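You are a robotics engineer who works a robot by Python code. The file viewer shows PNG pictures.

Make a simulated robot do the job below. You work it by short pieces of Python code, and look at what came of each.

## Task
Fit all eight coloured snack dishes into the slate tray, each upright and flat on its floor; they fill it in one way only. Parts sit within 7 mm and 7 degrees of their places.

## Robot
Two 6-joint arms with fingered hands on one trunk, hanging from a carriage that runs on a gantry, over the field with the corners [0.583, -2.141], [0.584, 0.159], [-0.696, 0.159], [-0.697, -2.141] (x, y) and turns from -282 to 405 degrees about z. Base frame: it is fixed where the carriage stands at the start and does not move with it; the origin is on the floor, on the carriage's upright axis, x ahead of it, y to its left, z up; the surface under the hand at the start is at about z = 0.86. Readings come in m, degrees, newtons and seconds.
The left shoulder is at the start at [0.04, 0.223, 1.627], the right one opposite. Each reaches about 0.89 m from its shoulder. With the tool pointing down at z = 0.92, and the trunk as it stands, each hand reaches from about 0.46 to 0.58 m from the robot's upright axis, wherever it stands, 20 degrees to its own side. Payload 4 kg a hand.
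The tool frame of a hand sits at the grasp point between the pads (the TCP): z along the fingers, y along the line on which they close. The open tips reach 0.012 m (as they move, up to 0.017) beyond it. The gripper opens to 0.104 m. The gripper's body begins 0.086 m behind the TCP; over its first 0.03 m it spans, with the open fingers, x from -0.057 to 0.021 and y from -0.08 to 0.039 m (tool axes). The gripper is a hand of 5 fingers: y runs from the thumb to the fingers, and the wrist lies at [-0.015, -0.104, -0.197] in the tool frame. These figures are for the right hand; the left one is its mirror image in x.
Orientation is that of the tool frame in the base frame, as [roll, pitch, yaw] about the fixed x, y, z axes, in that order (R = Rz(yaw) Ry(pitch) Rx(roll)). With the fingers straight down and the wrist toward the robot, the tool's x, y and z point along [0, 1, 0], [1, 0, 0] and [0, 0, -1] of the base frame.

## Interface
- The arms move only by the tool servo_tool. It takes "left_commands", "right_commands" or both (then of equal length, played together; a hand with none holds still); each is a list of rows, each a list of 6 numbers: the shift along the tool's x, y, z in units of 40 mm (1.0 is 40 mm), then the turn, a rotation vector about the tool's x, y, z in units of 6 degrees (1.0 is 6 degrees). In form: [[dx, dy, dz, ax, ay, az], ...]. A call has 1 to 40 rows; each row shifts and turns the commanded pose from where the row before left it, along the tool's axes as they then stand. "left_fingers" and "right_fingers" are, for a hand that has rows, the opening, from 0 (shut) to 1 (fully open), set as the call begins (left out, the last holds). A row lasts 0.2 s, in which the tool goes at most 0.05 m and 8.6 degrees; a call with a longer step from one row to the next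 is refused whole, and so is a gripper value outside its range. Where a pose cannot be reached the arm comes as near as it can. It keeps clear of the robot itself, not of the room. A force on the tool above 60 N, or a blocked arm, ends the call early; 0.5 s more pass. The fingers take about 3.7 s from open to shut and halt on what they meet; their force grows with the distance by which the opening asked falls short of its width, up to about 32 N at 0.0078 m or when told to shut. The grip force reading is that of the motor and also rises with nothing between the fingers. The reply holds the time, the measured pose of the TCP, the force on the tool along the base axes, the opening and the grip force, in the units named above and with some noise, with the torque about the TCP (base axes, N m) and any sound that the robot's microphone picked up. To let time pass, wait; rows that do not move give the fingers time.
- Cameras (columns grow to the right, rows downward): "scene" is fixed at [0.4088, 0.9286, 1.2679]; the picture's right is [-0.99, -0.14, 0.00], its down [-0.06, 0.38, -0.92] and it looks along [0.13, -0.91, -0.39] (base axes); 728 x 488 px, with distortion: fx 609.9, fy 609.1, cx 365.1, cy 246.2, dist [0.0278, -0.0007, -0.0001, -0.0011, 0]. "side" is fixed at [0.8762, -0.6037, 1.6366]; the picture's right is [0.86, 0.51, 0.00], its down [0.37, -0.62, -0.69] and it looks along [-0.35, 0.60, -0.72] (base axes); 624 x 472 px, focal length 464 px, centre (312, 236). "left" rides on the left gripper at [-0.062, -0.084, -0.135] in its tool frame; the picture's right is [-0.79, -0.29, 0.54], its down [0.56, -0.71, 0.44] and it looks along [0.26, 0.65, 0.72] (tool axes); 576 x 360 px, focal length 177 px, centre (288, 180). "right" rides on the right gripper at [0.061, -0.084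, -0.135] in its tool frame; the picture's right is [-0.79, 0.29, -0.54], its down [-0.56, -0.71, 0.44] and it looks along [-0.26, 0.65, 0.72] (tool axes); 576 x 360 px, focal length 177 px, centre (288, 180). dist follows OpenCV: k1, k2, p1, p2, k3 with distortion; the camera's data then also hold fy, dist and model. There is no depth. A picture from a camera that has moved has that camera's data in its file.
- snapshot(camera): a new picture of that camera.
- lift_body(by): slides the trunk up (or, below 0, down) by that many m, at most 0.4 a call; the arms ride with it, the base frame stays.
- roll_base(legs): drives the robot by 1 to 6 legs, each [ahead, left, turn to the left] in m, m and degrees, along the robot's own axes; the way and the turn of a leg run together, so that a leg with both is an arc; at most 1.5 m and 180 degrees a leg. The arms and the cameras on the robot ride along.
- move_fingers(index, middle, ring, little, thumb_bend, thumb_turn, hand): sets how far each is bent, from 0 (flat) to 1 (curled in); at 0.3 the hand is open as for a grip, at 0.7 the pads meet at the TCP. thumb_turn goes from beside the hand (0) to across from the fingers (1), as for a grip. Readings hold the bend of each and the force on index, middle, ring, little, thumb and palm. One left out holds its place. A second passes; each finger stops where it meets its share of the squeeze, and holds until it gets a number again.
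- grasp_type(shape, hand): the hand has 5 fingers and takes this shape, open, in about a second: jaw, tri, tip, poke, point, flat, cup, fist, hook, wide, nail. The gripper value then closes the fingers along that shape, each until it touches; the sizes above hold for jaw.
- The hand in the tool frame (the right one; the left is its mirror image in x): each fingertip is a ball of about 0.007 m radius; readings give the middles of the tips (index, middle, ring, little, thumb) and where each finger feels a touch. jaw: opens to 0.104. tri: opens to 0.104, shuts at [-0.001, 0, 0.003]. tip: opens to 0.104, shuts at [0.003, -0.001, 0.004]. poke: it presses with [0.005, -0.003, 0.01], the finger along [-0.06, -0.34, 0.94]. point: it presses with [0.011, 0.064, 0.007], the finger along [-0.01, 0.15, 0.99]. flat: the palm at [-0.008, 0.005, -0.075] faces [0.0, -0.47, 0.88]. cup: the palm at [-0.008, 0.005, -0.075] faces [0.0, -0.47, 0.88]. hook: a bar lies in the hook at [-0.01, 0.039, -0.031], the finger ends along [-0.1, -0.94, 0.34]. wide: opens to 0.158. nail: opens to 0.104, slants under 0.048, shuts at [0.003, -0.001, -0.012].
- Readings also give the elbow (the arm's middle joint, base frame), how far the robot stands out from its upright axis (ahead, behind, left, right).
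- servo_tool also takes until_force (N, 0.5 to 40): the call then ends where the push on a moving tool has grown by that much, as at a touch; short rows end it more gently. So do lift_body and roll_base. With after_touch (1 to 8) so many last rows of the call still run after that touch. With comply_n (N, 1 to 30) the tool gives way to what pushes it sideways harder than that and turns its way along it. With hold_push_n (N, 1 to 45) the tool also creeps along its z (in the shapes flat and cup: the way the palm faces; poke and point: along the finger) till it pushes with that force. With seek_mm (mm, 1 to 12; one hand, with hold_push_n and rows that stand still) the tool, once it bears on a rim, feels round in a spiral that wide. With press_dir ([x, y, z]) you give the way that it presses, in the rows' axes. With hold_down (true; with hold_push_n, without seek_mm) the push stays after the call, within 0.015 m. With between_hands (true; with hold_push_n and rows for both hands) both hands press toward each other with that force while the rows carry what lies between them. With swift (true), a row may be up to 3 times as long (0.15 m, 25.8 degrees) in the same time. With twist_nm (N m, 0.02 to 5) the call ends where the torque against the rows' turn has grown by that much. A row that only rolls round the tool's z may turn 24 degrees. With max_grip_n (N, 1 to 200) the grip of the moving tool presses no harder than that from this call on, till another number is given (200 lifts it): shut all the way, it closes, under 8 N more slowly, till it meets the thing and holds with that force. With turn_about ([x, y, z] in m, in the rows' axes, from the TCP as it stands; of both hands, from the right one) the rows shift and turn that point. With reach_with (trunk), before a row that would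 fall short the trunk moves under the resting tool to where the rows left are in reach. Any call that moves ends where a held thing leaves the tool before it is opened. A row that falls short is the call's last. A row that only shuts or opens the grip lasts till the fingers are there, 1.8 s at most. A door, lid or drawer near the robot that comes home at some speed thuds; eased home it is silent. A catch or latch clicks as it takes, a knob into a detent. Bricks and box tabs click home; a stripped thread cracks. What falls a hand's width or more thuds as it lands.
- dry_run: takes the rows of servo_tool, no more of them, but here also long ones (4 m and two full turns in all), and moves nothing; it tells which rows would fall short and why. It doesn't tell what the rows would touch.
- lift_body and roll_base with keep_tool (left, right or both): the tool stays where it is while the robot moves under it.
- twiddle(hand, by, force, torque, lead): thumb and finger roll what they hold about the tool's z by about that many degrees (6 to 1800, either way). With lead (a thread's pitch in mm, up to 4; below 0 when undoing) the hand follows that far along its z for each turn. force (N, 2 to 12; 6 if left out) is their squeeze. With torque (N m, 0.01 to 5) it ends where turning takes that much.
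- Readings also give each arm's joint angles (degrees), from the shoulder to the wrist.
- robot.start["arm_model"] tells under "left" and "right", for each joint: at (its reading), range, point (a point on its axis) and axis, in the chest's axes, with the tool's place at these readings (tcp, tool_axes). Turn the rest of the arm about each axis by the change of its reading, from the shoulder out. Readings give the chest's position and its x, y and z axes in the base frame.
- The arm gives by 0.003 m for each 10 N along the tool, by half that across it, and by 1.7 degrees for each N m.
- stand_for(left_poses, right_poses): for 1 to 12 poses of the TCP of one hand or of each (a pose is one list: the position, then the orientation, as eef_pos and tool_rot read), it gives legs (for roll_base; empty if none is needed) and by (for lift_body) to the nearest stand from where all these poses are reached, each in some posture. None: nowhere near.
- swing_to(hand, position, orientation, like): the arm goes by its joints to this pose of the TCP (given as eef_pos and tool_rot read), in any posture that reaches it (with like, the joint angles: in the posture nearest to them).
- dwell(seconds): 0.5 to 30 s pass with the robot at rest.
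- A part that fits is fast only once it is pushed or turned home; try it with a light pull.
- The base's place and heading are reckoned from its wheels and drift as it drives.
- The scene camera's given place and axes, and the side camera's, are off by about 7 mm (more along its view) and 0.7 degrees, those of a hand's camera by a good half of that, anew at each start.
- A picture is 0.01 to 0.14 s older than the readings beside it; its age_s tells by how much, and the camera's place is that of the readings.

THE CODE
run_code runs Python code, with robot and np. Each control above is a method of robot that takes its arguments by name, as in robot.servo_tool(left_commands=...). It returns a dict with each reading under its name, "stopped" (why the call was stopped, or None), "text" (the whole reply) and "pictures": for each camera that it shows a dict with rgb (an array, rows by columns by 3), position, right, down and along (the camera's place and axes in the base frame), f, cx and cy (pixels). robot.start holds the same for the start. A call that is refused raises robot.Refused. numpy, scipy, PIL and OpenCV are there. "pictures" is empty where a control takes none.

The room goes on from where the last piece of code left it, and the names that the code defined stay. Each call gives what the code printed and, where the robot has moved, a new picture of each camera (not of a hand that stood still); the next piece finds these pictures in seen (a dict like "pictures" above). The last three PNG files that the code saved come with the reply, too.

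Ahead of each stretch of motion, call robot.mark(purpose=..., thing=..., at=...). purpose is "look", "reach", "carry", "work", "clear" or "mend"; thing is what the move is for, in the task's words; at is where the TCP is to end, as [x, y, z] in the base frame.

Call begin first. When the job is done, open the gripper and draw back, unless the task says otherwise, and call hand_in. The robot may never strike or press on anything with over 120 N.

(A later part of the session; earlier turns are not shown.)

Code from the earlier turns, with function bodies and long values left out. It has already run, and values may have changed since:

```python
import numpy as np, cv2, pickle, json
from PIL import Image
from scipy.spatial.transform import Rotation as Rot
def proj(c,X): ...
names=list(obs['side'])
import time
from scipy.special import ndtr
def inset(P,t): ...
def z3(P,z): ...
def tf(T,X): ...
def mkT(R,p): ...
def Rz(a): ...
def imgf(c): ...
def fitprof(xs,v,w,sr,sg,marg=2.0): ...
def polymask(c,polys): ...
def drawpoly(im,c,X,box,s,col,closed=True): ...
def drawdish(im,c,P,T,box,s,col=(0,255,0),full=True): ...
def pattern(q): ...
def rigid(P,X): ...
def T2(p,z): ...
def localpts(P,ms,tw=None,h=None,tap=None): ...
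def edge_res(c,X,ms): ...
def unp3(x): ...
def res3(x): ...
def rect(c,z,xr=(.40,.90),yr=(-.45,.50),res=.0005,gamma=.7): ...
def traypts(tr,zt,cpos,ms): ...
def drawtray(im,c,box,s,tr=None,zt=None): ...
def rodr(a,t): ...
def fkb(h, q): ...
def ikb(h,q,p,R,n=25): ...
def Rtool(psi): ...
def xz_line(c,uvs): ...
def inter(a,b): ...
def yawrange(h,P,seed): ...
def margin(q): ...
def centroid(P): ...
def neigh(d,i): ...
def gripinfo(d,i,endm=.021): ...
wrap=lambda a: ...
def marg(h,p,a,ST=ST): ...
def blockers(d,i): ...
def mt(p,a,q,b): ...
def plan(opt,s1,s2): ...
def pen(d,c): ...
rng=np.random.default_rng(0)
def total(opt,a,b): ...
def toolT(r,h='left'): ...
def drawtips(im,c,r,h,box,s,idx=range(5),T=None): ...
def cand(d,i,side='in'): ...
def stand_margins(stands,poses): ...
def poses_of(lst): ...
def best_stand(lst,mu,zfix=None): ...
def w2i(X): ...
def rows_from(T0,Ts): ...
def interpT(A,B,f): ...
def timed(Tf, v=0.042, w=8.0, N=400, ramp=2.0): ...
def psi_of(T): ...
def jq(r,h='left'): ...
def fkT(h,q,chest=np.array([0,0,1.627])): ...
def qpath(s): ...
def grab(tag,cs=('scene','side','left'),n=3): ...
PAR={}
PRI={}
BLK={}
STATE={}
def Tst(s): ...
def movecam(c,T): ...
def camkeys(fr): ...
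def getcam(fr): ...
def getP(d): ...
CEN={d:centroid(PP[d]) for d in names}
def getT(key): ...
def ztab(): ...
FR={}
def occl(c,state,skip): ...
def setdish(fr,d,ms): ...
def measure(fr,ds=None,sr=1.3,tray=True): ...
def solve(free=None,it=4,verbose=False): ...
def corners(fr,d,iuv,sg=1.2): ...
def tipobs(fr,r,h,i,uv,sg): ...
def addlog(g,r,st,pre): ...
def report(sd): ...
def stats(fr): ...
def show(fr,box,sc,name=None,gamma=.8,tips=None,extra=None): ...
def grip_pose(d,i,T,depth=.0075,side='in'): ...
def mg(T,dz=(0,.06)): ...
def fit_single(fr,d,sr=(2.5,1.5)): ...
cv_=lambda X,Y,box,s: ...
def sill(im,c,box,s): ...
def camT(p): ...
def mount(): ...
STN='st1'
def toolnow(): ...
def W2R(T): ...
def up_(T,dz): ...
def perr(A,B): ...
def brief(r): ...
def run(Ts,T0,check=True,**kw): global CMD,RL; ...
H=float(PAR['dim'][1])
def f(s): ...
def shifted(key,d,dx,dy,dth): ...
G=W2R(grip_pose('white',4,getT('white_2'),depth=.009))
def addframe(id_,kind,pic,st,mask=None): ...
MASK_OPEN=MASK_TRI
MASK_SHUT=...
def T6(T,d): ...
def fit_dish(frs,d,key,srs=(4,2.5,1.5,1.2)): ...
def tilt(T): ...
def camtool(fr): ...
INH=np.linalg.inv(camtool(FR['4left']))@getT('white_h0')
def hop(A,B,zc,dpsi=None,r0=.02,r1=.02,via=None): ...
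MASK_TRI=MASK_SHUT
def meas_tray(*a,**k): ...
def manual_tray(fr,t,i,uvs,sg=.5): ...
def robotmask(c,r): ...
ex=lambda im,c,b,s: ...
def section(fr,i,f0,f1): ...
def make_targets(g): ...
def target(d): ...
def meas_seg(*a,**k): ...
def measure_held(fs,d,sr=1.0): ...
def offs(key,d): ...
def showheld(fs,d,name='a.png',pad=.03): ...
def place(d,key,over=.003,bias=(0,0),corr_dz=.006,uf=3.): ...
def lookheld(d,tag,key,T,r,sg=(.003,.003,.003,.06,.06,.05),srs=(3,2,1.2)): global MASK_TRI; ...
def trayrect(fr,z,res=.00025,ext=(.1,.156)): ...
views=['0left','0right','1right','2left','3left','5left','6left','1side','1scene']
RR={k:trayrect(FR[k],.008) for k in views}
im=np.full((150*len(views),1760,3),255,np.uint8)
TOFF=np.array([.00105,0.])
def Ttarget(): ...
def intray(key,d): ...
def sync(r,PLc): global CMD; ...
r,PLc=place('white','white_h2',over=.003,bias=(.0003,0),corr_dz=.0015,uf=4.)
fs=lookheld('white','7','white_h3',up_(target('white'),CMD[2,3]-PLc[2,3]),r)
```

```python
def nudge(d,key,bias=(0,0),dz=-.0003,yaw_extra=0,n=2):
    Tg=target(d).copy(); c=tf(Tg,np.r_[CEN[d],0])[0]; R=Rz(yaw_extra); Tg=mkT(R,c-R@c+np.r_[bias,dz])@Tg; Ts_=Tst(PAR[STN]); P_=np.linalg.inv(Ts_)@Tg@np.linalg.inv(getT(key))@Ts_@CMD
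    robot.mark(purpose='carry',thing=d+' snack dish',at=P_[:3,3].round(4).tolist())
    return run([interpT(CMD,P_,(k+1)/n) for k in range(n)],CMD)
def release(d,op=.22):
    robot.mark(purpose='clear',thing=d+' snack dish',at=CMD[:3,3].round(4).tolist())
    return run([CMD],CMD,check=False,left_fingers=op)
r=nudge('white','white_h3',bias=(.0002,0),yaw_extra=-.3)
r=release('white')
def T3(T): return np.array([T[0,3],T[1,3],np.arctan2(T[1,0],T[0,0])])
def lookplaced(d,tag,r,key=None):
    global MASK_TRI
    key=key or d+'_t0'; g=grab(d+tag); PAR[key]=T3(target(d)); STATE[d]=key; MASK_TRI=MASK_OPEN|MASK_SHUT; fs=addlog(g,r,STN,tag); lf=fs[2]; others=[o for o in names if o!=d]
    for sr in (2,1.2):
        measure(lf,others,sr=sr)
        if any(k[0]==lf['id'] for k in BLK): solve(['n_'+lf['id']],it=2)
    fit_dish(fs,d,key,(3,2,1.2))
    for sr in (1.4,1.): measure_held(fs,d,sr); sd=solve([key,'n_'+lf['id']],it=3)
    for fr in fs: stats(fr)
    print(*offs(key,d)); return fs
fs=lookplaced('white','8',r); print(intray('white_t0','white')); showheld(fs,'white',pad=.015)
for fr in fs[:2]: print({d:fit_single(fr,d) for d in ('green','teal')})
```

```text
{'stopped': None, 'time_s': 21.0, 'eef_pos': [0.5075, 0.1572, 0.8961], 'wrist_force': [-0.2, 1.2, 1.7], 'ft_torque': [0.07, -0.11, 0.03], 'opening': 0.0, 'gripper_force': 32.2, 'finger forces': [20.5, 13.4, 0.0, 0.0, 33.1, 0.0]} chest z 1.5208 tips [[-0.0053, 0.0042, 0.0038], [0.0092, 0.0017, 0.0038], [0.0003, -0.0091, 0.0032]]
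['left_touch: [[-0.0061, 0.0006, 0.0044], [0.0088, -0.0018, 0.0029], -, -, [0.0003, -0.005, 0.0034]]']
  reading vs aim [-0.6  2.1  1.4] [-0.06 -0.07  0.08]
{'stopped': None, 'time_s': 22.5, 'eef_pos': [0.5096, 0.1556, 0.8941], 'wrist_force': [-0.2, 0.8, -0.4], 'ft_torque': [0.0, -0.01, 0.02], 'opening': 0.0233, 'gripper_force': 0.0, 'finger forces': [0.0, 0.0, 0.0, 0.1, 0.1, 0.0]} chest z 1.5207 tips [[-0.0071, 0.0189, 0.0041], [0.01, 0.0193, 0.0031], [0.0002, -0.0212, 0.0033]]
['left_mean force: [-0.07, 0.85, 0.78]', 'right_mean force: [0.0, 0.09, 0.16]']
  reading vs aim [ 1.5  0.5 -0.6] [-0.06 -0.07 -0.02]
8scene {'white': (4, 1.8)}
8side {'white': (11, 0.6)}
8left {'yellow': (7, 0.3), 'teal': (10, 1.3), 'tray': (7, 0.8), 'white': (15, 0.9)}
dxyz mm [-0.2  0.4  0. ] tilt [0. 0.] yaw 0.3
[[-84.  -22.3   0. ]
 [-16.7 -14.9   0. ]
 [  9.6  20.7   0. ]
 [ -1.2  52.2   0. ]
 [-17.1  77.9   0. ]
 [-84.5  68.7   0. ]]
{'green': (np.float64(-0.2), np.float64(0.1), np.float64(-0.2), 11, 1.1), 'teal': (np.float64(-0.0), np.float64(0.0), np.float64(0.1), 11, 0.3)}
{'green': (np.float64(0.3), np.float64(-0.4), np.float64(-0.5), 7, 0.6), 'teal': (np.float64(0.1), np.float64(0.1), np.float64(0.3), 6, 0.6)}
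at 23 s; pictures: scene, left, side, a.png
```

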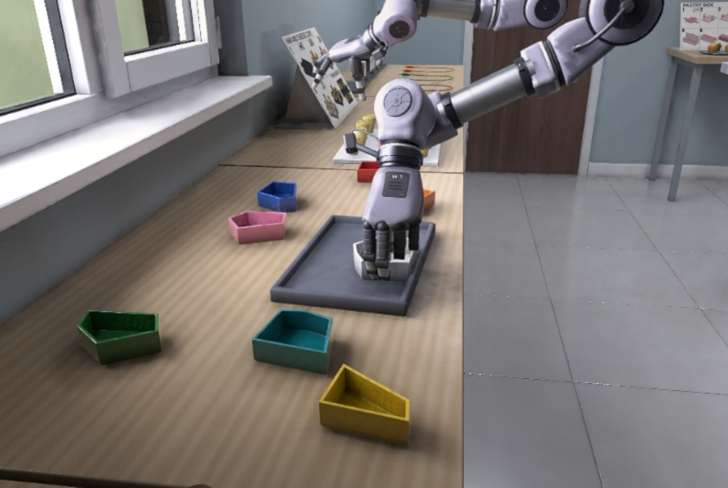

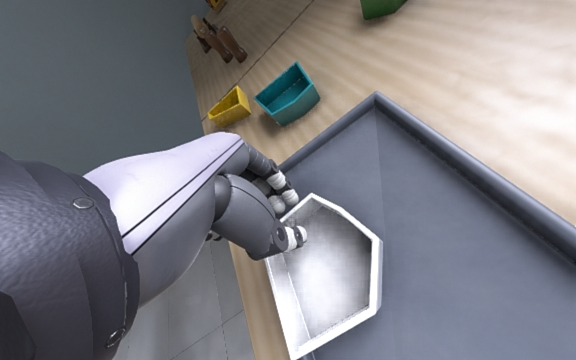

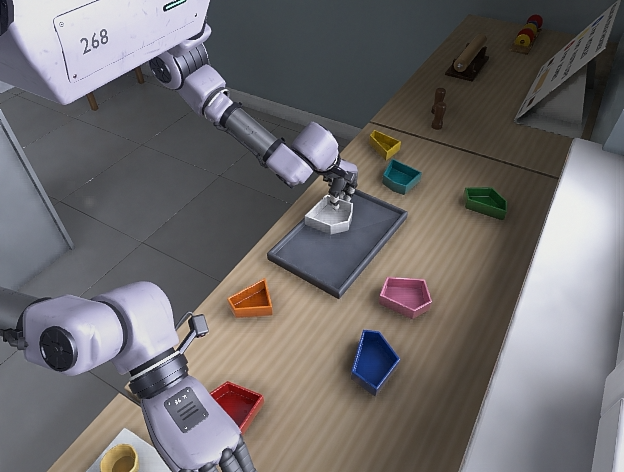

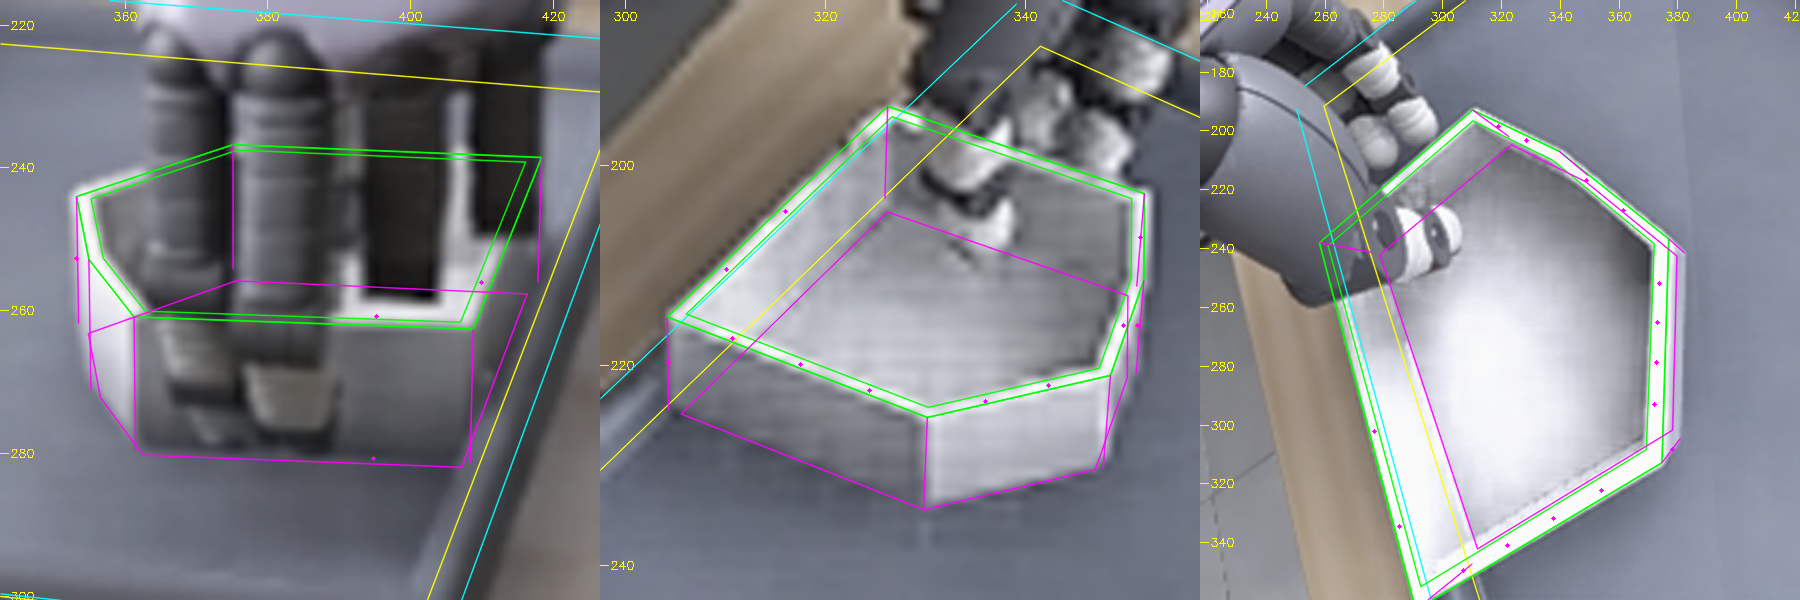

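```python
def grip_pose(d,i,T,depth=.0075,out=.0015):
    g,an,L,off,dep=gripinfo(d,i); no=np.array([np.cos(np.radians(an)),np.sin(np.radians(an))])
    return T@mkT(Rtool(an),np.r_[g+no*out,-(depth-.0035)])
def reach(d,i,depth,zc=.935,via=None,hover=.024):
    global G
    G=W2R(grip_pose(d,i,getT(STATE[d]),depth)); robot.mark(purpose='reach',thing=d+' snack dish',at=G[:3,3].round(4).tolist())
    return run(timed(hop(CMD,up_(G,hover),zc,via=via),v=.042),CMD,left_fingers=.25)
def lookdish(d,tag,r):
    global MASK_TRI
    g=grab(d+tag); MASK_TRI=MASK_OPEN; fs=addlog(g,r,STN,tag); print('cam vs aim',*perr(toolnow(),CMD))
    for fr in fs:
        o=fit_single(fr,d,sr=(4,2,1.2) if fr['kind']=='left' else (2,1.2)); print(fr['id'],o and tuple(map(float,o)))
    return fs
PP=pattern(PAR['Q'])
r=reach('green',2,.009); fs=lookdish('green','9',r); show(fs[2],(200,150,450,360),4,'a.png',tips=r,gamma=.6)
```

```text
{'stopped': None, 'time_s': 25.7, 'eef_pos': [0.8265, 0.3815, 0.9075], 'wrist_force': [0.4, 0.7, 0.1], 'ft_torque': [-0.01, 0.0, 0.03], 'opening': 0.0252, 'gripper_force': 0.0, 'finger forces': [0.0, 0.0, 0.1, 0.0, 0.1, 0.0]} chest z 1.5207 tips [[-0.0069, 0.0194, 0.004], [0.0097, 0.0205, 0.0043], [-0.0003, -0.0217, 0.0035]]
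  reading vs aim [-1.5  0.5 -1.6] [ 0.06  0.08 -0.1 ]
cam vs aim [-0.6 -0.3 -1.6] [ 0.02 -0.04 -0.  ]
9scene (-0.4, 0.3, 0.3, 9.0, 0.9)
9side (-0.1, -0.1, -0.9, 5.0, 0.7)
9left (0.4, -1.0, -0.9, 12.0, 1.8)
at 26 s; pictures: scene, left, side, a.png
```

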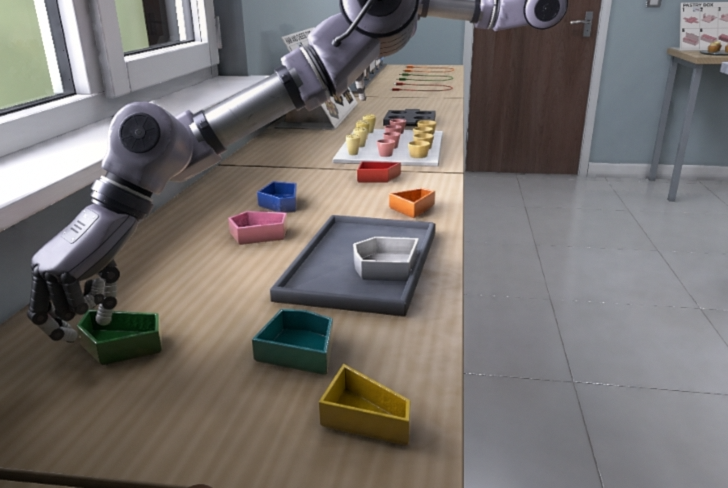

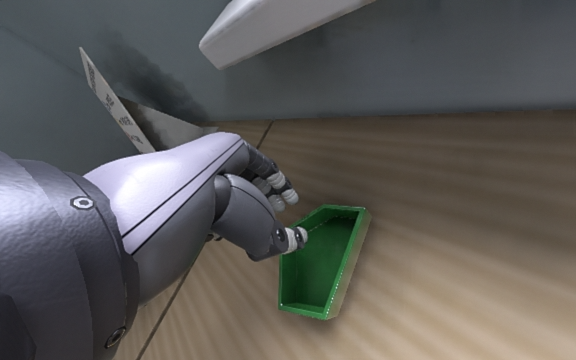

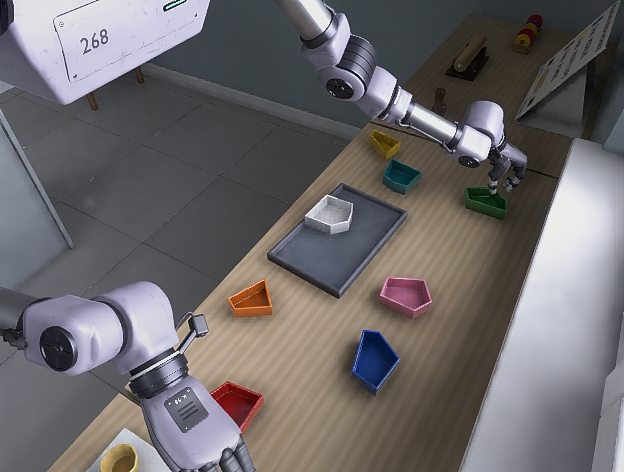

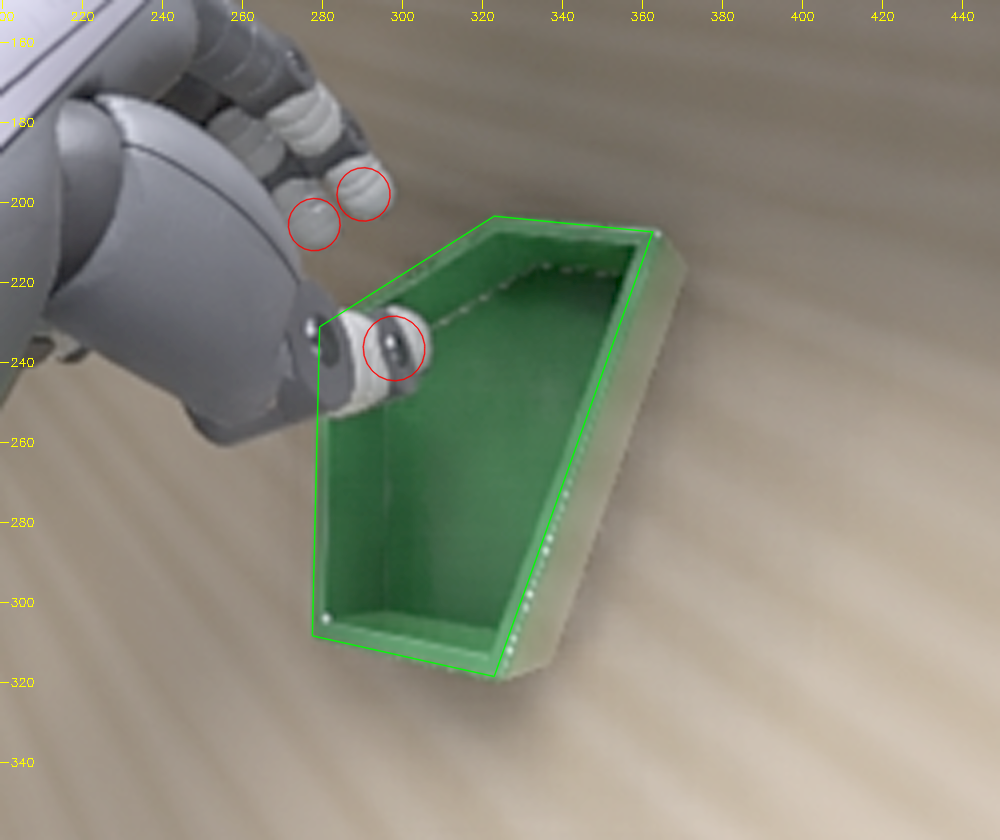

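```python
def resync(r,k=.7):
    global CMD
    CMD=CMD.copy(); CMD[:3,3]+=k*((toolT(r)[:3,3]+toolnow()[:3,3])/2-CMD[:3,3])
def descend(d,i,depth):
    global G
    G=W2R(grip_pose(d,i,getT(STATE[d]),depth)); T0=CMD; robot.mark(purpose='reach',thing=d+' snack dish',at=G[:3,3].round(4).tolist())
    r=run(timed(lambda s:interpT(T0,G,s),v=.02),T0); assert r['stopped'] is None and abs(r['left_wrist_force'][2])<3; return r
resync(r)
for sr in (2,1.2):
    for fr in fs: measure(fr,['green','white'],sr=sr if fr['kind']=='left' else 1.2,tray=False)
    solve(['green_0','white_t0','n_9left'])
print(*offs('white_t0','white'))
r=descend('green',2,.009)
r=robot.move_fingers(index=.76,middle=.74,thumb_bend=.76,hand='left'); brief(r); print(r['left_bend'],r['left_shape'])
g=grab('green grip'); MASK_TRI=MASK_SHUT; fs=addlog(g,r,STN,'10'); show(fs[2],(200,150,450,360),4,'a.png',tips=r,gamma=.6)
```

```text
dxyz mm [-0.1  0.3  0. ] tilt [0. 0.] yaw 0.3
{'stopped': None, 'time_s': 26.8, 'eef_pos': [0.8288, 0.3812, 0.8877], 'wrist_force': [0.3, 0.1, 0.9], 'ft_torque': [-0.02, 0.0, -0.01], 'opening': 0.0252, 'gripper_force': 0.1, 'finger forces': [0.0, 0.0, 0.0, 0.1, 0.0, 0.0]} chest z 1.5207 tips [[-0.0069, 0.0194, 0.004], [0.0097, 0.0205, 0.0043], [-0.0003, -0.0217, 0.0035]]
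  reading vs aim [0.8 0.2 2.6] [ 0.14  0.02 -0.39]
{'stopped': None, 'time_s': 28.0, 'eef_pos': [0.8285, 0.3813, 0.8877], 'wrist_force': [-1.1, 0.1, -0.2], 'ft_torque': [-0.06, 0.02, -0.05], 'opening': 0.0, 'gripper_force': 23.7, 'finger forces': [13.9, 9.6, 0.0, 0.0, 23.8, 0.1]} chest z 1.5207 tips [[-0.0056, 0.0082, 0.0008], [0.0099, 0.0049, -0.0007], [-0.0044, -0.0058, 0.0019]]
['left_mean force: [-0.27, 0.21, 0.07]', 'left_touch: [[-0.0075, 0.0041, 0.0002], [0.0096, 0.0008, 0.0], -, -, [-0.0031, -0.0008, 0.001]]', 'right_mean force: [-0.16, 0.11, -0.04]']
[0.71, 0.72, 0.95, 0.96, 0.71, 1.0] fingers
at 28 s; pictures: scene, left, side, a.png
```

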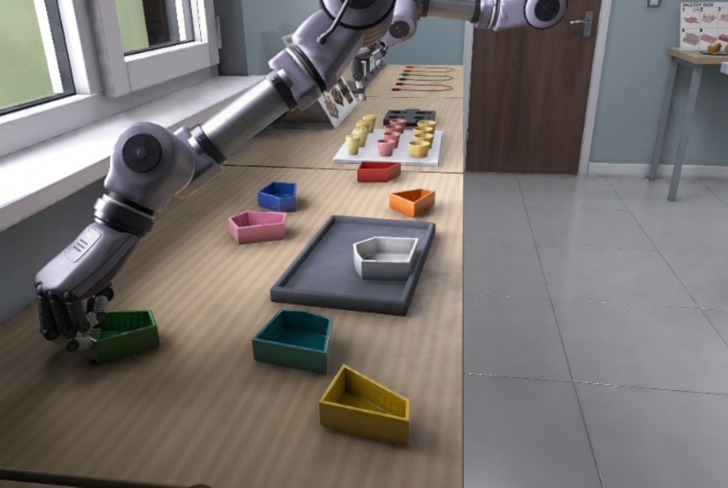

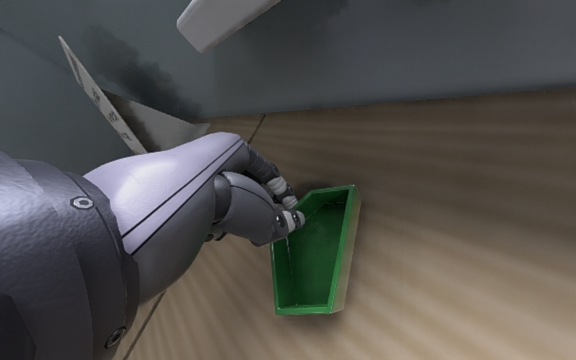

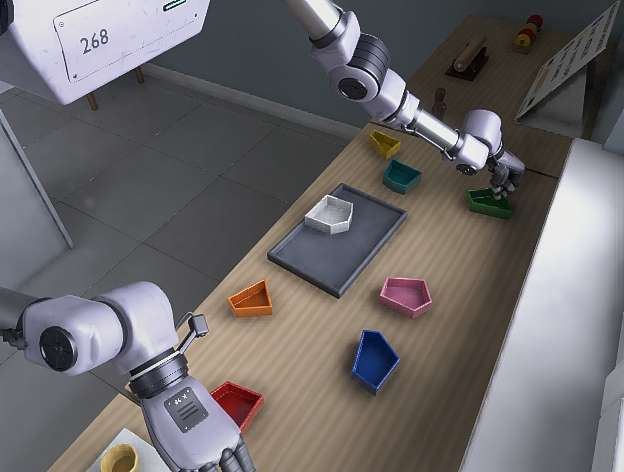

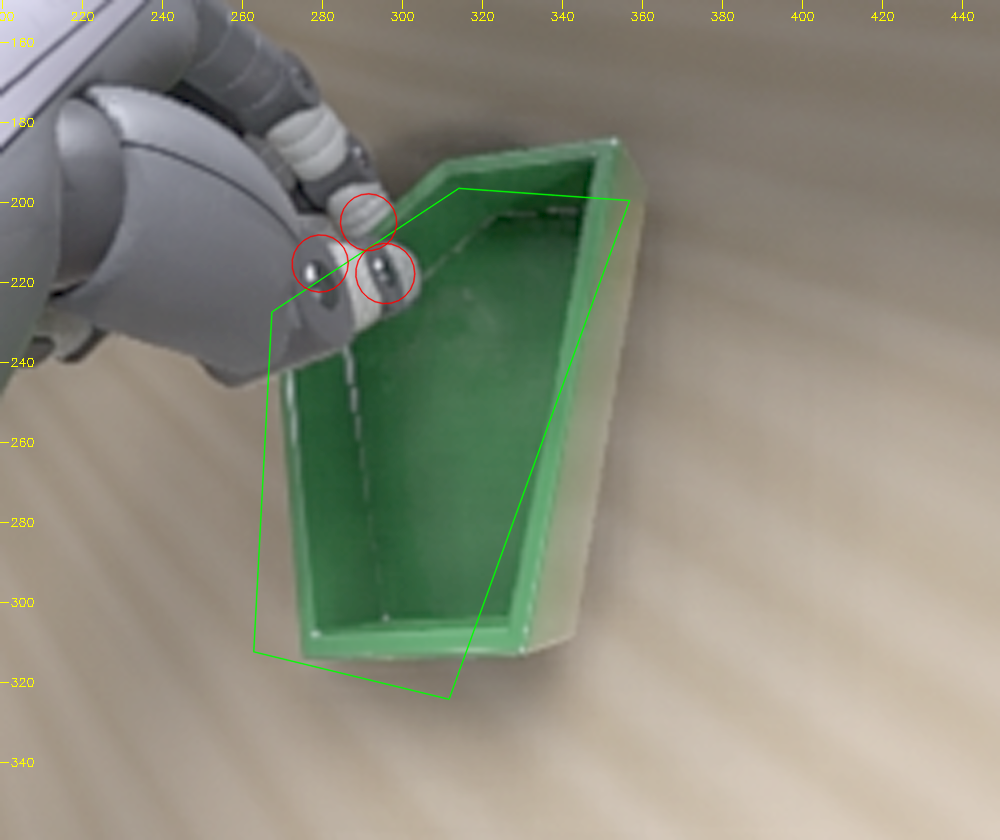

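```python
b=(200,150); iuv=[(2,cv_(443,162,b,4)),(1,cv_(619,137,b,4)),(0,cv_(526,654,b,4)),(4,cv_(304,658,b,4))]
PAR['green_1']=PAR['green_0'].copy(); STATE['green']='green_1'
for fr in fs: fr['state']['green']='green_1'
corners(fs[2],'green',iuv,1.); solve(['green_1'],it=6)
for sr in (2,1.2): measure_held(fs,'green',sr); solve(['green_1','n_10left'])
for fr in fs: stats(fr)
print(np.degrees(PAR['green_1'][2]-PAR['green_0'][2]),'tool by picture',*perr(W2R(camtool(fs[2])),CMD))
CMD=CMD.copy(); CMD[:3,3]+=[.0007,0,.0018]
G=W2R(grip_pose('green',2,getT('green_1'),.009)); T0=CMD
robot.mark(purpose='mend',thing='green snack dish',at=G[:3,3].round(4).tolist())
r=run([T0],T0,check=False,left_fingers=.13); print(r['left_shape'],r['left_bend'])
assert r['left_shape']=='tri'
r=run(timed(lambda s:interpT(T0,G,s),v=.02,ramp=1),T0)
r=run([G],G,check=False,left_fingers=0); print(r['left_bend'])
r=robot.move_fingers(ring=.96,little=.96,hand='left'); brief(r); print(r['left_bend'],r['left_shape'])
g=grab('green grip2'); MASK_TRI=MASK_SHUT; fs=addlog(g,r,STN,'11'); show(fs[2],(200,150,450,360),4,'a.png',tips=r,gamma=.6)
```

```text
10scene {'green': (10, 1.3)}
10side {'green': (9, 1.6)}
10left {'green': (11, 1.2)}
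9.113307858433226 tool by picture [0.8 0.4 1. ] [-0.15  0.01 -0.3 ]
{'stopped': None, 'time_s': 29.3, 'eef_pos': [0.8286, 0.3812, 0.8875], 'wrist_force': [-0.4, 0.5, 0.5], 'ft_torque': [-0.03, 0.0, 0.03], 'opening': 0.0138, 'gripper_force': 0.0, 'finger forces': [0.0, 0.0, 0.1, 0.1, 0.0, 0.0]} chest z 1.5207 tips [[-0.007, 0.0113, 0.0027], [0.0097, 0.0083, 0.0007], [-0.0035, -0.0107, 0.0013]]
['left_mean force: [-0.41, 0.14, -0.19]', 'right_mean force: [-0.18, 0.18, -0.04]']
  reading vs aim [-0.1  0.2  0.6] [-0.    0.   -0.29]
tri [0.7, 0.7, 0.95, 0.96, 0.67, 1.0]
{'stopped': None, 'time_s': 30.3, 'eef_pos': [0.8315, 0.3815, 0.8854], 'wrist_force': [-0.4, -0.2, -0.5], 'ft_torque': [0.0, 0.03, 0.02], 'opening': 0.0114, 'gripper_force': 0.0, 'finger forces': [0.0, 0.1, 0.0, 0.0, 0.1, 0.1]} chest z 1.5207 tips [[-0.0069, 0.0133, 0.0045], [0.0105, 0.0143, 0.0034], [0.0003, -0.0146, 0.0027]]
  reading vs aim [-0.2 -0.3  0.3] [ 0.04 -0.14 -0.3 ]
{'stopped': None, 'time_s': 31.2, 'eef_pos': [0.8306, 0.3819, 0.8861], 'wrist_force': [-0.2, 0.1, 0.9], 'ft_torque': [0.0, 0.01, 0.03], 'opening': 0.0, 'gripper_force': 32.1, 'finger forces': [4.6, 2.8, 0.1, 0.1, 7.7, 0.0]} chest z 1.5207 tips [[-0.0062, 0.0058, 0.0045], [0.0099, 0.0057, 0.0036], [0.0001, -0.0091, 0.0032]]
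['left_mean force: [-0.02, -0.14, 0.15]', 'left_touch: [[-0.0058, 0.0015, 0.0037], [0.0102, 0.0017, 0.0038], -, -, [0.0002, -0.0028, 0.0035]]', 'right_mean force: [-0.12, -0.28, 0.19]']
  reading vs aim [-1.1  0.1  1. ] [ 0.09 -0.05 -0.4 ]
[0.7, 0.7, 0.95, 0.96, 0.7, 1.0]
{'stopped': None, 'time_s': 32.1, 'eef_pos': [0.8305, 0.3817, 0.8859], 'wrist_force': [0.5, 0.6, -0.1], 'ft_torque': [0.05, -0.05, 0.01], 'opening': 0.0, 'gripper_force': 29.5, 'finger forces': [17.0, 12.6, 0.0, 0.0, 29.9, 0.0]} chest z 1.5207 tips [[-0.0062, 0.0058, 0.0045], [0.0097, 0.0063, 0.0027], [0.001, -0.0064, 0.0034]]
['left_mean force: [-0.07, -0.02, 0.18]', 'left_touch: [[-0.0054, 0.0027, 0.0041], [0.0103, 0.0015, 0.0027], -, -, [-0.0002, -0.0026, 0.0022]]', 'right_mean force: [0.14, 0.21, 0.24]']
[0.7, 0.7, 0.96, 0.96, 0.71, 1.0] fingers
at 32 s; pictures: scene, left, side, a.png
```

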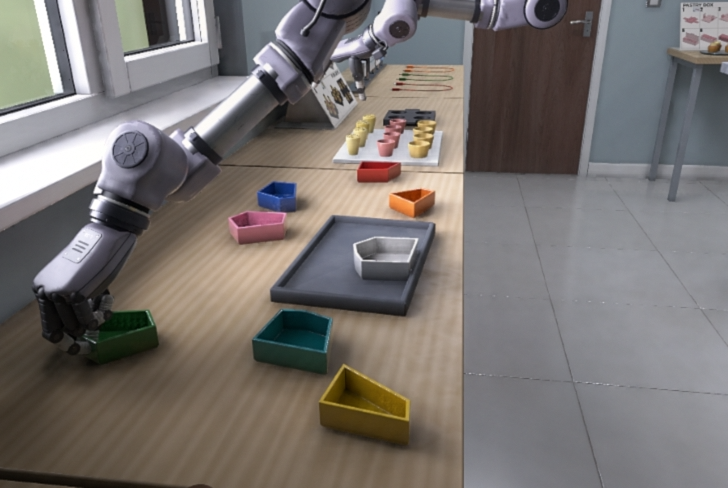

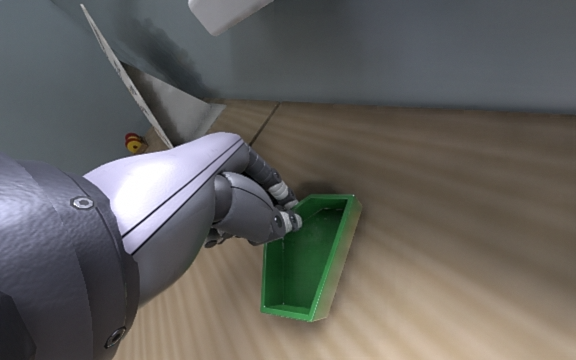

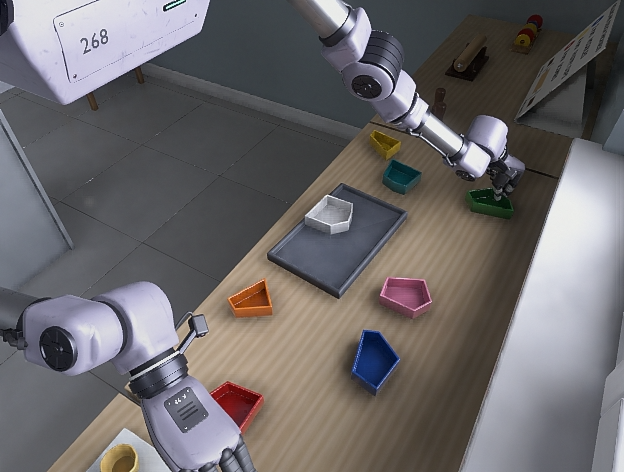

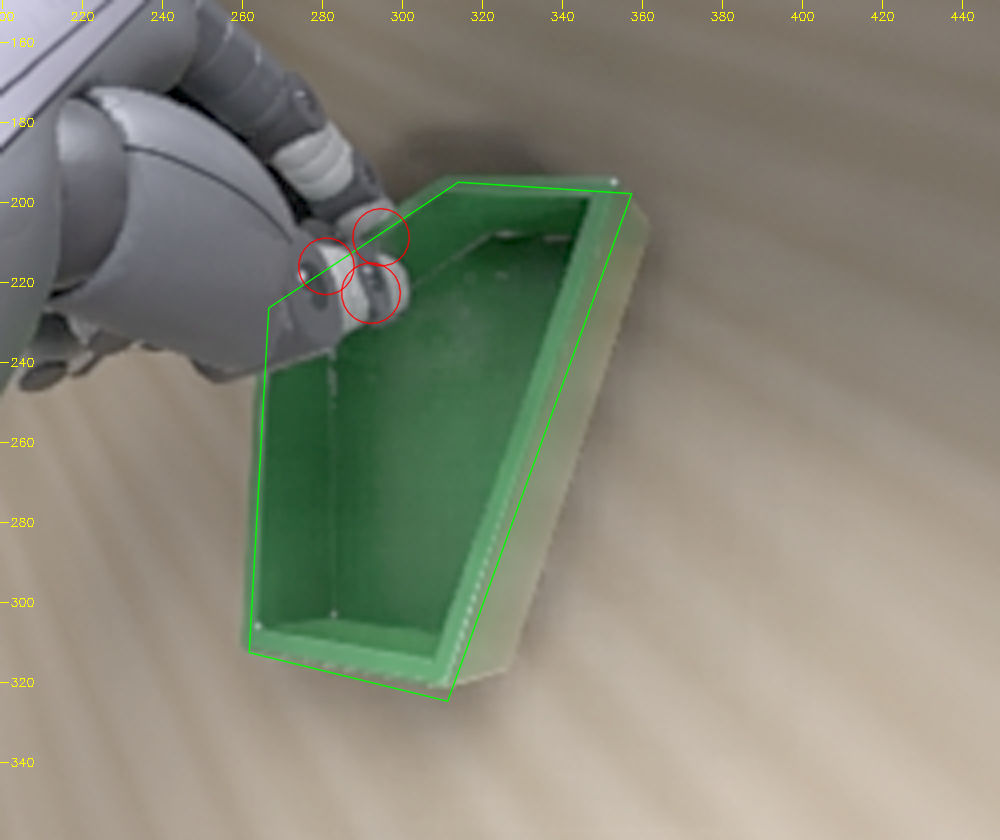

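```python
def coarse(fr,d,key,sd0,iters=14,n=260):
    c=getcam(fr); P=getP(d); T0=getT(key); cl=tf(np.linalg.inv(T0),c['position'])[0]; Pi=inset(P,.0033); Pb=inset(P,.001); X=[];E=[]
    e=np.roll(P,-1,0)-P; L=np.linalg.norm(e,axis=1); e/=L[:,None]; vis=np.sum(np.c_[e[:,1],-e[:,0]]*(cl[:2]-P),1)
    for i in range(len(P)):
        j=(i+1)%len(P); f=np.linspace(.08,.92,max(3,int(L[i]/.005)))[:,None]
        for A,z in [(P,0),(Pi,0)]+([(Pb,-H+.001)] if vis[i]>.012 else []): X.append(z3(A[i]+f*(A[j]-A[i]),z)); E.append(np.tile(np.r_[e[i],0],(len(f),1)))
    X=np.vstack(X); E=np.vstack(E); U=proj(c,tf(T0,X)); t=proj(c,tf(T0,X+E*.001))-U; t/=np.linalg.norm(t,axis=1)[:,None]; N=np.c_[-t[:,1],t[:,0]]
    h,w=c['rgb'].shape[:2]; mk=cv2.dilate(c['mask'].astype(np.uint8),np.ones((9,9),np.uint8)); Ui=U.round().astype(int); ok=(Ui[:,0]>4)&(Ui[:,0]<w-5)&(Ui[:,1]>4)&(Ui[:,1]<h-5); ok[ok]=mk[Ui[ok,1],Ui[ok,0]]==0; X=X[ok]; N=N[ok]
    W=tf(T0,X); piv=tf(T0,np.r_[CEN[d],0])[0]; sd0=np.array(sd0,float); mu=np.zeros(6); Cv=np.eye(6)
    for it in range(iters):
        sg=[2.5,2.5,2,2,1.5,1.5,1.2,1.2][it] if it<8 else .8; I=cv2.GaussianBlur(imgf(c).astype(np.float32),(0,0),sg); gx=cv2.Sobel(I,-1,1,0,ksize=1); gy=cv2.Sobel(I,-1,0,1,ksize=1)
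        Z=rng.multivariate_normal(mu,Cv,n*(4 if it==0 else 1)); S_=Z*sd0; R=Rot.from_rotvec(S_[:,3:]).as_matrix(); Y=np.einsum('nij,kj->nki',R,W-piv)+piv+S_[:,None,:3]; U=proj(c,Y.reshape(-1,3)).reshape(len(Z),-1,2).astype(np.float32)
        gn=cv2.remap(gx,U[...,0],U[...,1],cv2.INTER_LINEAR)*N[:,0,None]+cv2.remap(gy,U[...,0],U[...,1],cv2.INTER_LINEAR)*N[:,1,None]
        sc=np.log(np.sqrt(np.linalg.norm(gn,axis=2)).mean(1)+1e-6)-.004*(Z**2).sum(1); el=Z[np.argsort(-sc)[:35]]; Cv=.6*np.cov(el.T)+.4*Cv*.8; mu=el.mean(0)
    s=mu*sd0; R=Rot.from_rotvec(s[3:]).as_matrix(); T=mkT(R,piv-R@piv+s[:3])@T0
    PAR[key]=T6(T,d) if len(PAR[key])==6 else T3(T)
def fit_dish(frs,d,key,srs=None):
    lf=[f for f in frs if f['kind']=='left'][0]
    for f in frs: f['state'][d]=key
    coarse(lf,d,key,[.003,.003,.0015,.03,.03,.04] if len(PAR[key])==6 else [.002,.002,1e-6,1e-6,1e-6,.025])
    for sr in (1.8,1.2): measure(lf,[d],sr=sr,tray=False); solve([key],it=3)
PAR['green_h0']=T6(getT('green_1'),'green'); PRI['green_h0']=(PAR['green_h0'].copy(),np.array([.004,.004,.001,.02,.02,.05])); fit_dish(fs,'green','green_h0')
for sr in (1.5,1.): measure_held(fs,'green',sr); solve(['green_h0','n_11left'])
print((PAR['green_h0']-T6(getT('green_1'),'green'))*1000)
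def inhand(d,i,key,fr):
    I=np.linalg.inv(camtool(fr))@grip_pose(d,i,getT(key),depth=.0035,out=0); print('rim point in tool',(I[:3,3]*1000).round(1),np.degrees(Rot.from_matrix(I[:3,:3]).as_rotvec()).round(1))
inhand('green',2,'green_h0',fs[2]); showheld(fs,'green','b.png',pad=.012)
def carry(d,key,fr,hover=.040,zc=.95,via=None,v=.035):
    global INH
    INH=np.linalg.inv(camtool(fr))@getT(key); PL=W2R(target(d)@np.linalg.inv(INH)); Hv=mkT(Rtool(psi_of(PL)),PL[:3,3]+[0,0,hover])
    robot.mark(purpose='carry',thing=d+' snack dish',at=PL[:3,3].round(4).tolist())
    return run(timed(hop(CMD,Hv,zc,r0=.025,via=via),v=v),CMD)
r=carry('green','green_h0',fs[2])
fs=lookheld('green','12','green_h1',Tst(PAR[STN])@CMD@INH,r); print(*offs('green_h1','green')); inhand('green',2,'green_h1',fs[2]); showheld(fs,'green',pad=.02)
```

```text
[ 0.668   3.2182 -0.2136  9.5809 16.5576 26.5984]
rim point in tool [ 1.   0.5 -6.1] [-0.1  1.2 -1.8]
{'stopped': None, 'time_s': 36.0, 'eef_pos': [0.5369, 0.0364, 0.9327], 'wrist_force': [-0.5, 0.5, -1.0], 'ft_torque': [0.04, -0.03, 0.01], 'opening': 0.0, 'gripper_force': 29.8, 'finger forces': [17.2, 12.7, 0.0, 0.0, 30.0, 0.0]} chest z 1.5207 tips [[-0.0061, 0.0073, 0.004], [0.0097, 0.0063, 0.0027], [0.001, -0.0064, 0.0034]]
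['left_touch: [[-0.0058, 0.0029, 0.0039], [0.0104, 0.002, 0.0038], -, -, [0.0, -0.0021, 0.0032]]']
  reading vs aim [-1.6  1.1 -1.7] [ 0.07 -0.19 -0.07]
12scene {'green': (14, 0.9)}
12side {'green': (6, 0.7)}
12left {'white': (6, 0.4), 'pink': (10, 1.2), 'blue': (10, 0.8), 'tray': (5, 0.4), 'green': (10, 0.9)}
n [ 0.9 -0.8 -0.5  0.3 -0.4 -1.7] sd [0.2 0.2 0.2 5.7 7.9 5.4]
dxyz mm [-1.2 -2.1 37.9] tilt [2.2 0. ] yaw 2.1
rim point in tool [ 0.5 -0.3 -6.9] [-0.7  2.1 -3.9]
at 36 s; pictures: scene, left, side, b.png, a.png
```

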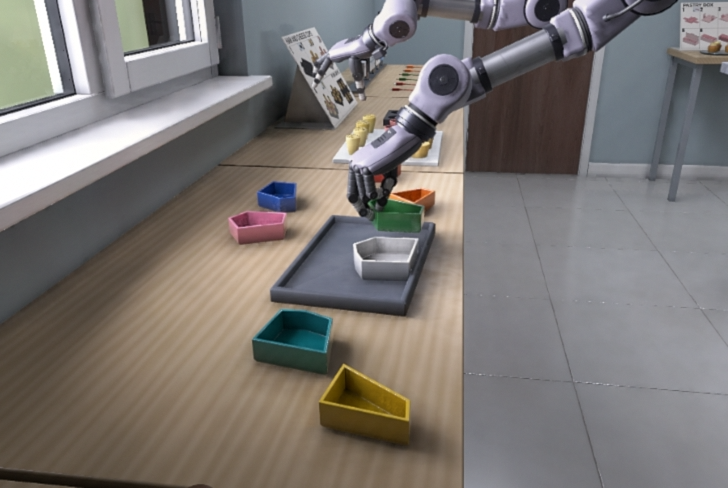

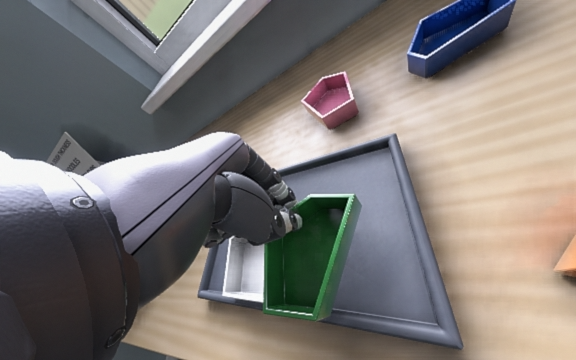

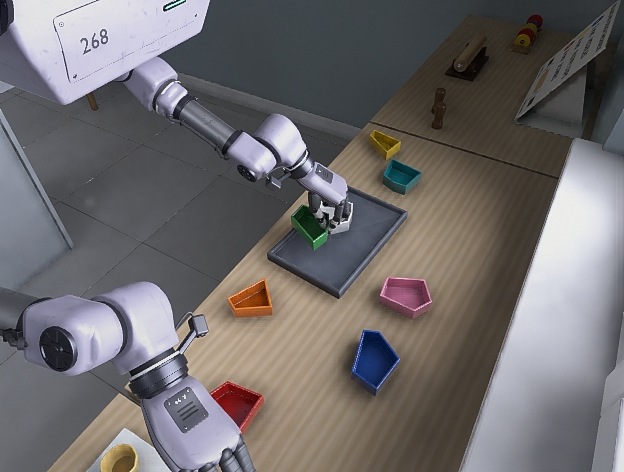

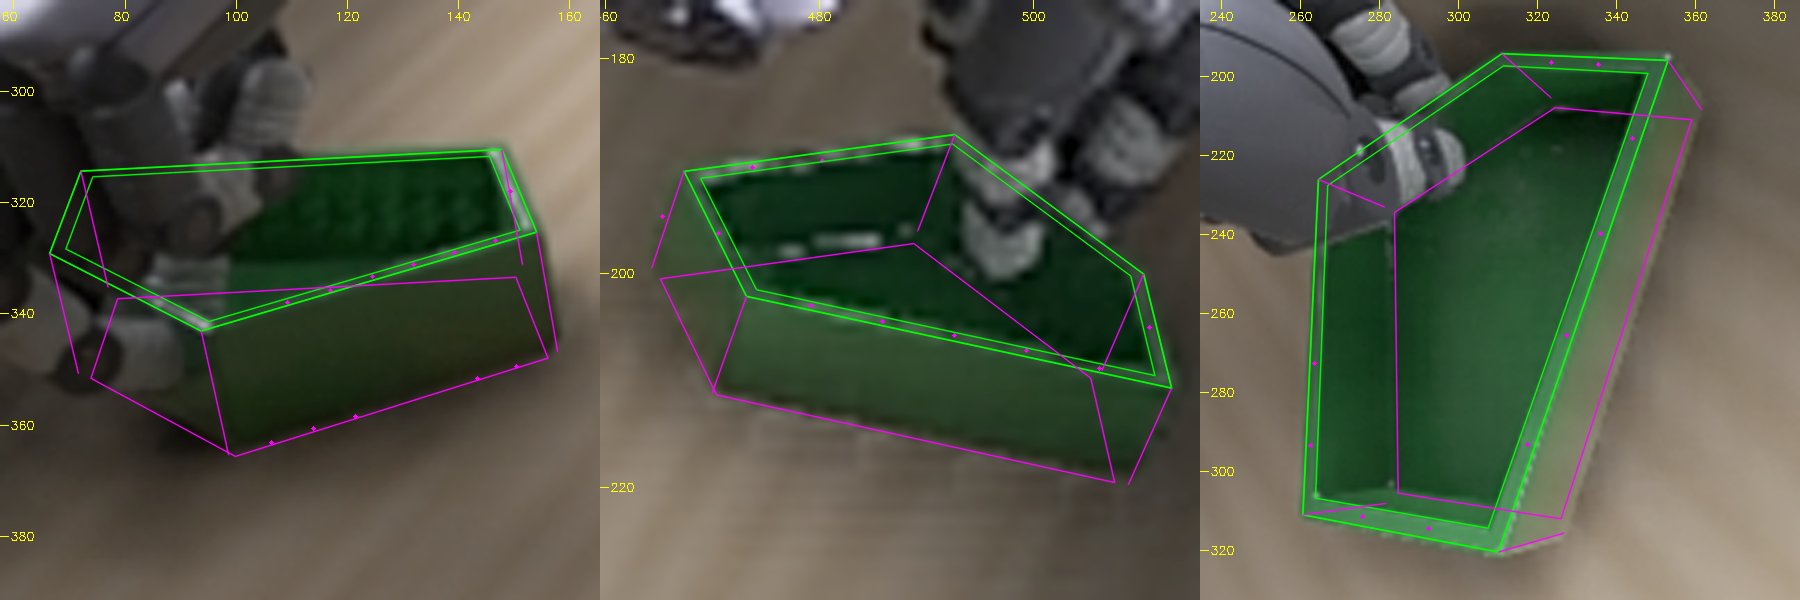

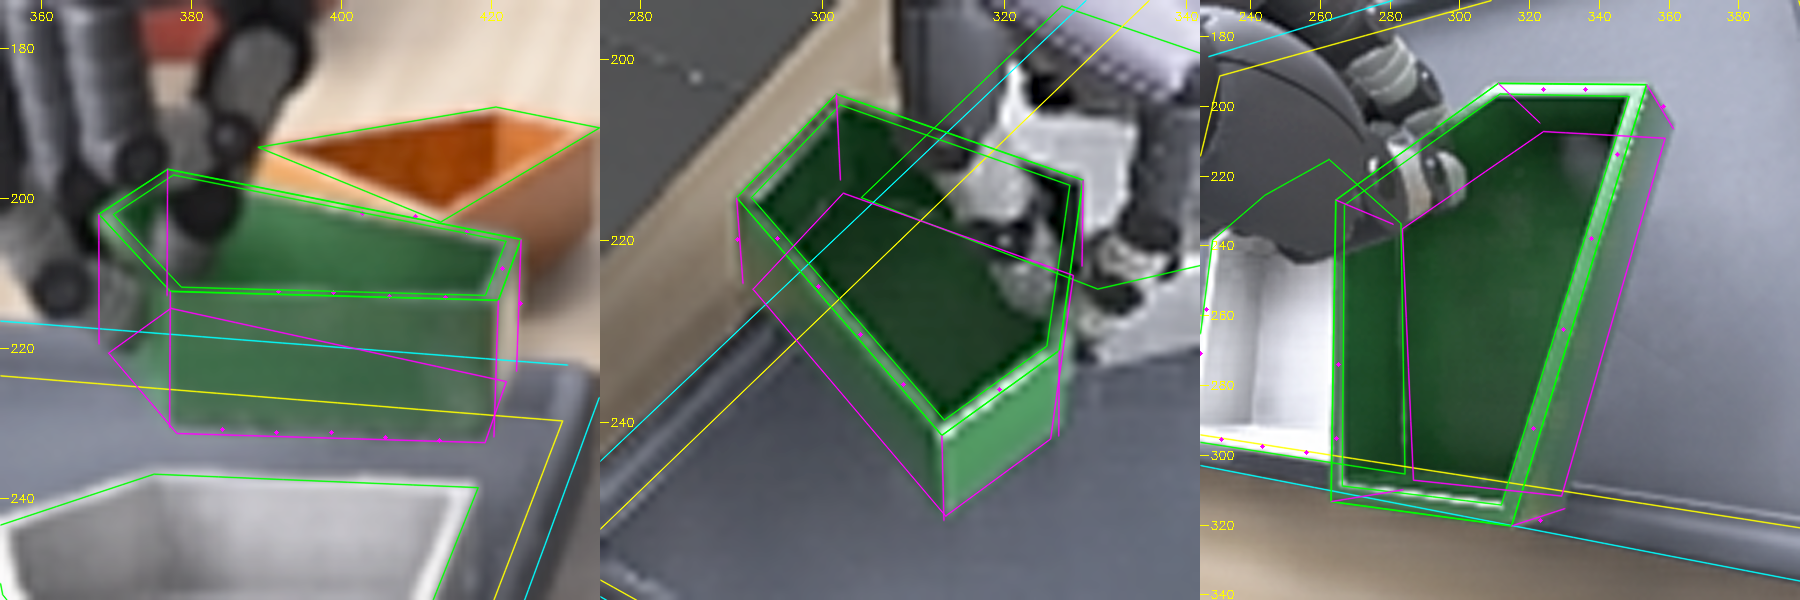

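```python
t0=time.time(); sd=solve(it=3,verbose=True); report(sd); print(time.time()-t0)
PP=pattern(PAR['Q']); TG=make_targets(.0028)
def diag(k,z=None):
    xs,ys,I,ok,cl=trayrect(FR[k],ZF-ztab()); X,Y=np.meshgrid(xs,ys,indexing='ij'); e=np.array([.085,.141]); e/=np.linalg.norm(e); n=np.array([e[1],-e[0]]); Sx=X*e[0]+Y*e[1]; Ux=X*n[0]+Y*n[1]; Gy=I.mean(2); o=[]
    for s0 in (-.15,-.12,-.06,0,.06):
        m=(Sx>s0)&(Sx<s0+(.03 if s0<-.14 else .06))&(abs(Ux)<.005)
        if ok[m].mean()<.99: o.append(None); continue
        b=np.round(Ux[m]/.00025).astype(int)+20; p=np.bincount(b,Gy[m])/np.maximum(np.bincount(b),1); uu=(np.arange(len(p))-20)*.25; best=[]
        for t in np.arange(-3,3.5,.05):
            A=np.c_[uu*0+1,uu,ndtr((uu-t)/.8)][2:-2]; co,rs,_,_=np.linalg.lstsq(A,p[2:-2],rcond=None); best.append((rs[0],round(float(t),2)))
        o.append(min(best)[1])
    return o
ZF=.8694
def wallplots(views,name):
    im=np.full((150*len(views),1760,3),255,np.uint8)
    for j,k in enumerate(views):
        xs,ys,I,ok,cl=trayrect(FR[k],ZF-ztab()); Gy=I.mean(2); xs=xs-TOFF[0]; ys=ys-TOFF[1]
        for i in range(4):
            if i%2==0: sel=abs(ys)<.125; A=Gy[:,sel]; O=ok[:,sel]; u=xs*(1 if i==0 else -1); cu=cl[0]*(1 if i==0 else -1); a=.085
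            else: sel=abs(xs)<.07; A=Gy[sel].T; O=ok[sel].T; u=ys*(1 if i==1 else -1); cu=cl[1]*(1 if i==1 else -1); a=.140
            w=(u>a-.0121)&(u<a+.0241); good=O[w&(u<a+.006)&(u>a-.005)].all(0); x0=[0,880,440,1320][i]
            cv2.putText(im,f'{k} side {i} slope {(a-cu)/(cl[2]-.008):.2f}',(x0+5,150*j+14),0,.45,(0,0,0),1)
            for t in range(-6,16,1): cv2.line(im,(x0+(t+6)*20,150*j+20),(x0+(t+6)*20,150*j+145),(255,0,0) if t==0 else (170,170,255) if t%5==0 else (225,225,225),1)
            w&=u>a-.0061
            if good.sum()<6: continue
            p=A[w][:,good].mean(1); p0=p[np.argmin(u[w])]; cv2.polylines(im,[np.c_[x0+(u[w]-a+.006)*20000,150*j+np.clip(70-(p-p0),18,148)].astype(np.int32)],False,(0,0,0),1,cv2.LINE_AA)
    Image.fromarray(im).save(name)
for k in ('0left','0right','1side','5left','12left'): print(k,diag(k))
wallplots(['0left','0right','5left','12left','1side'],'a.png')
print(*offs('green_h1','green')); print(*offs('white_t0','white')); print(intray('white_t0','white'))
show(FR['12left'],(190,120,470,360),5,'b.png')
```

```text
n 1896 mad 0.5619196718055871
zr [890.9] +- [0.4]
dim [ 3. 31.] +- [0.1 0.2]
TR [547.9  78.7 -88.6  85.1 141.7   8.5  21.4  10.2] +- [0.4 0.4 1.3 0.2 0.3 0.2 0.3 0.1]
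c_left [-1.4  0.4 -4.7  6.4  1.4  4.9] +- [0.4 0.4 0.4 0.9 0.8 0.9]
st1 [ 0.3 -0.3  2.3] +- [0.5 0.6 1.1]
Q [ 86.0828 141.6131   3.7143]
3.704984664916992
extent [ 83.7835 138.4025] res 0.19516070414228592
0left [None, None, 1.0, 1.2, 1.35]
0right [None, 0.85, 0.85, 0.85, 0.9]
1side [-3.0, 1.25, 0.7, 0.8, 0.9]
5left [None, None, None, None, 1.05]
12left [1.75, None, None, None, None]
dxyz mm [-1.1 -2.5 37.4] tilt [ 2.  -0.2] yaw 2.1
dxyz mm [-0.1 -0.4  0. ] tilt [0. 0.] yaw 0.4
[[-83.6 -23.1  -0. ]
 [-16.5 -15.7  -0. ]
 [  9.8  20.1  -0. ]
 [ -0.9  51.3  -0. ]
 [-16.8  77.2  -0. ]
 [-84.4  67.8  -0. ]]
at 36 s; pictures: a.png, b.png
```

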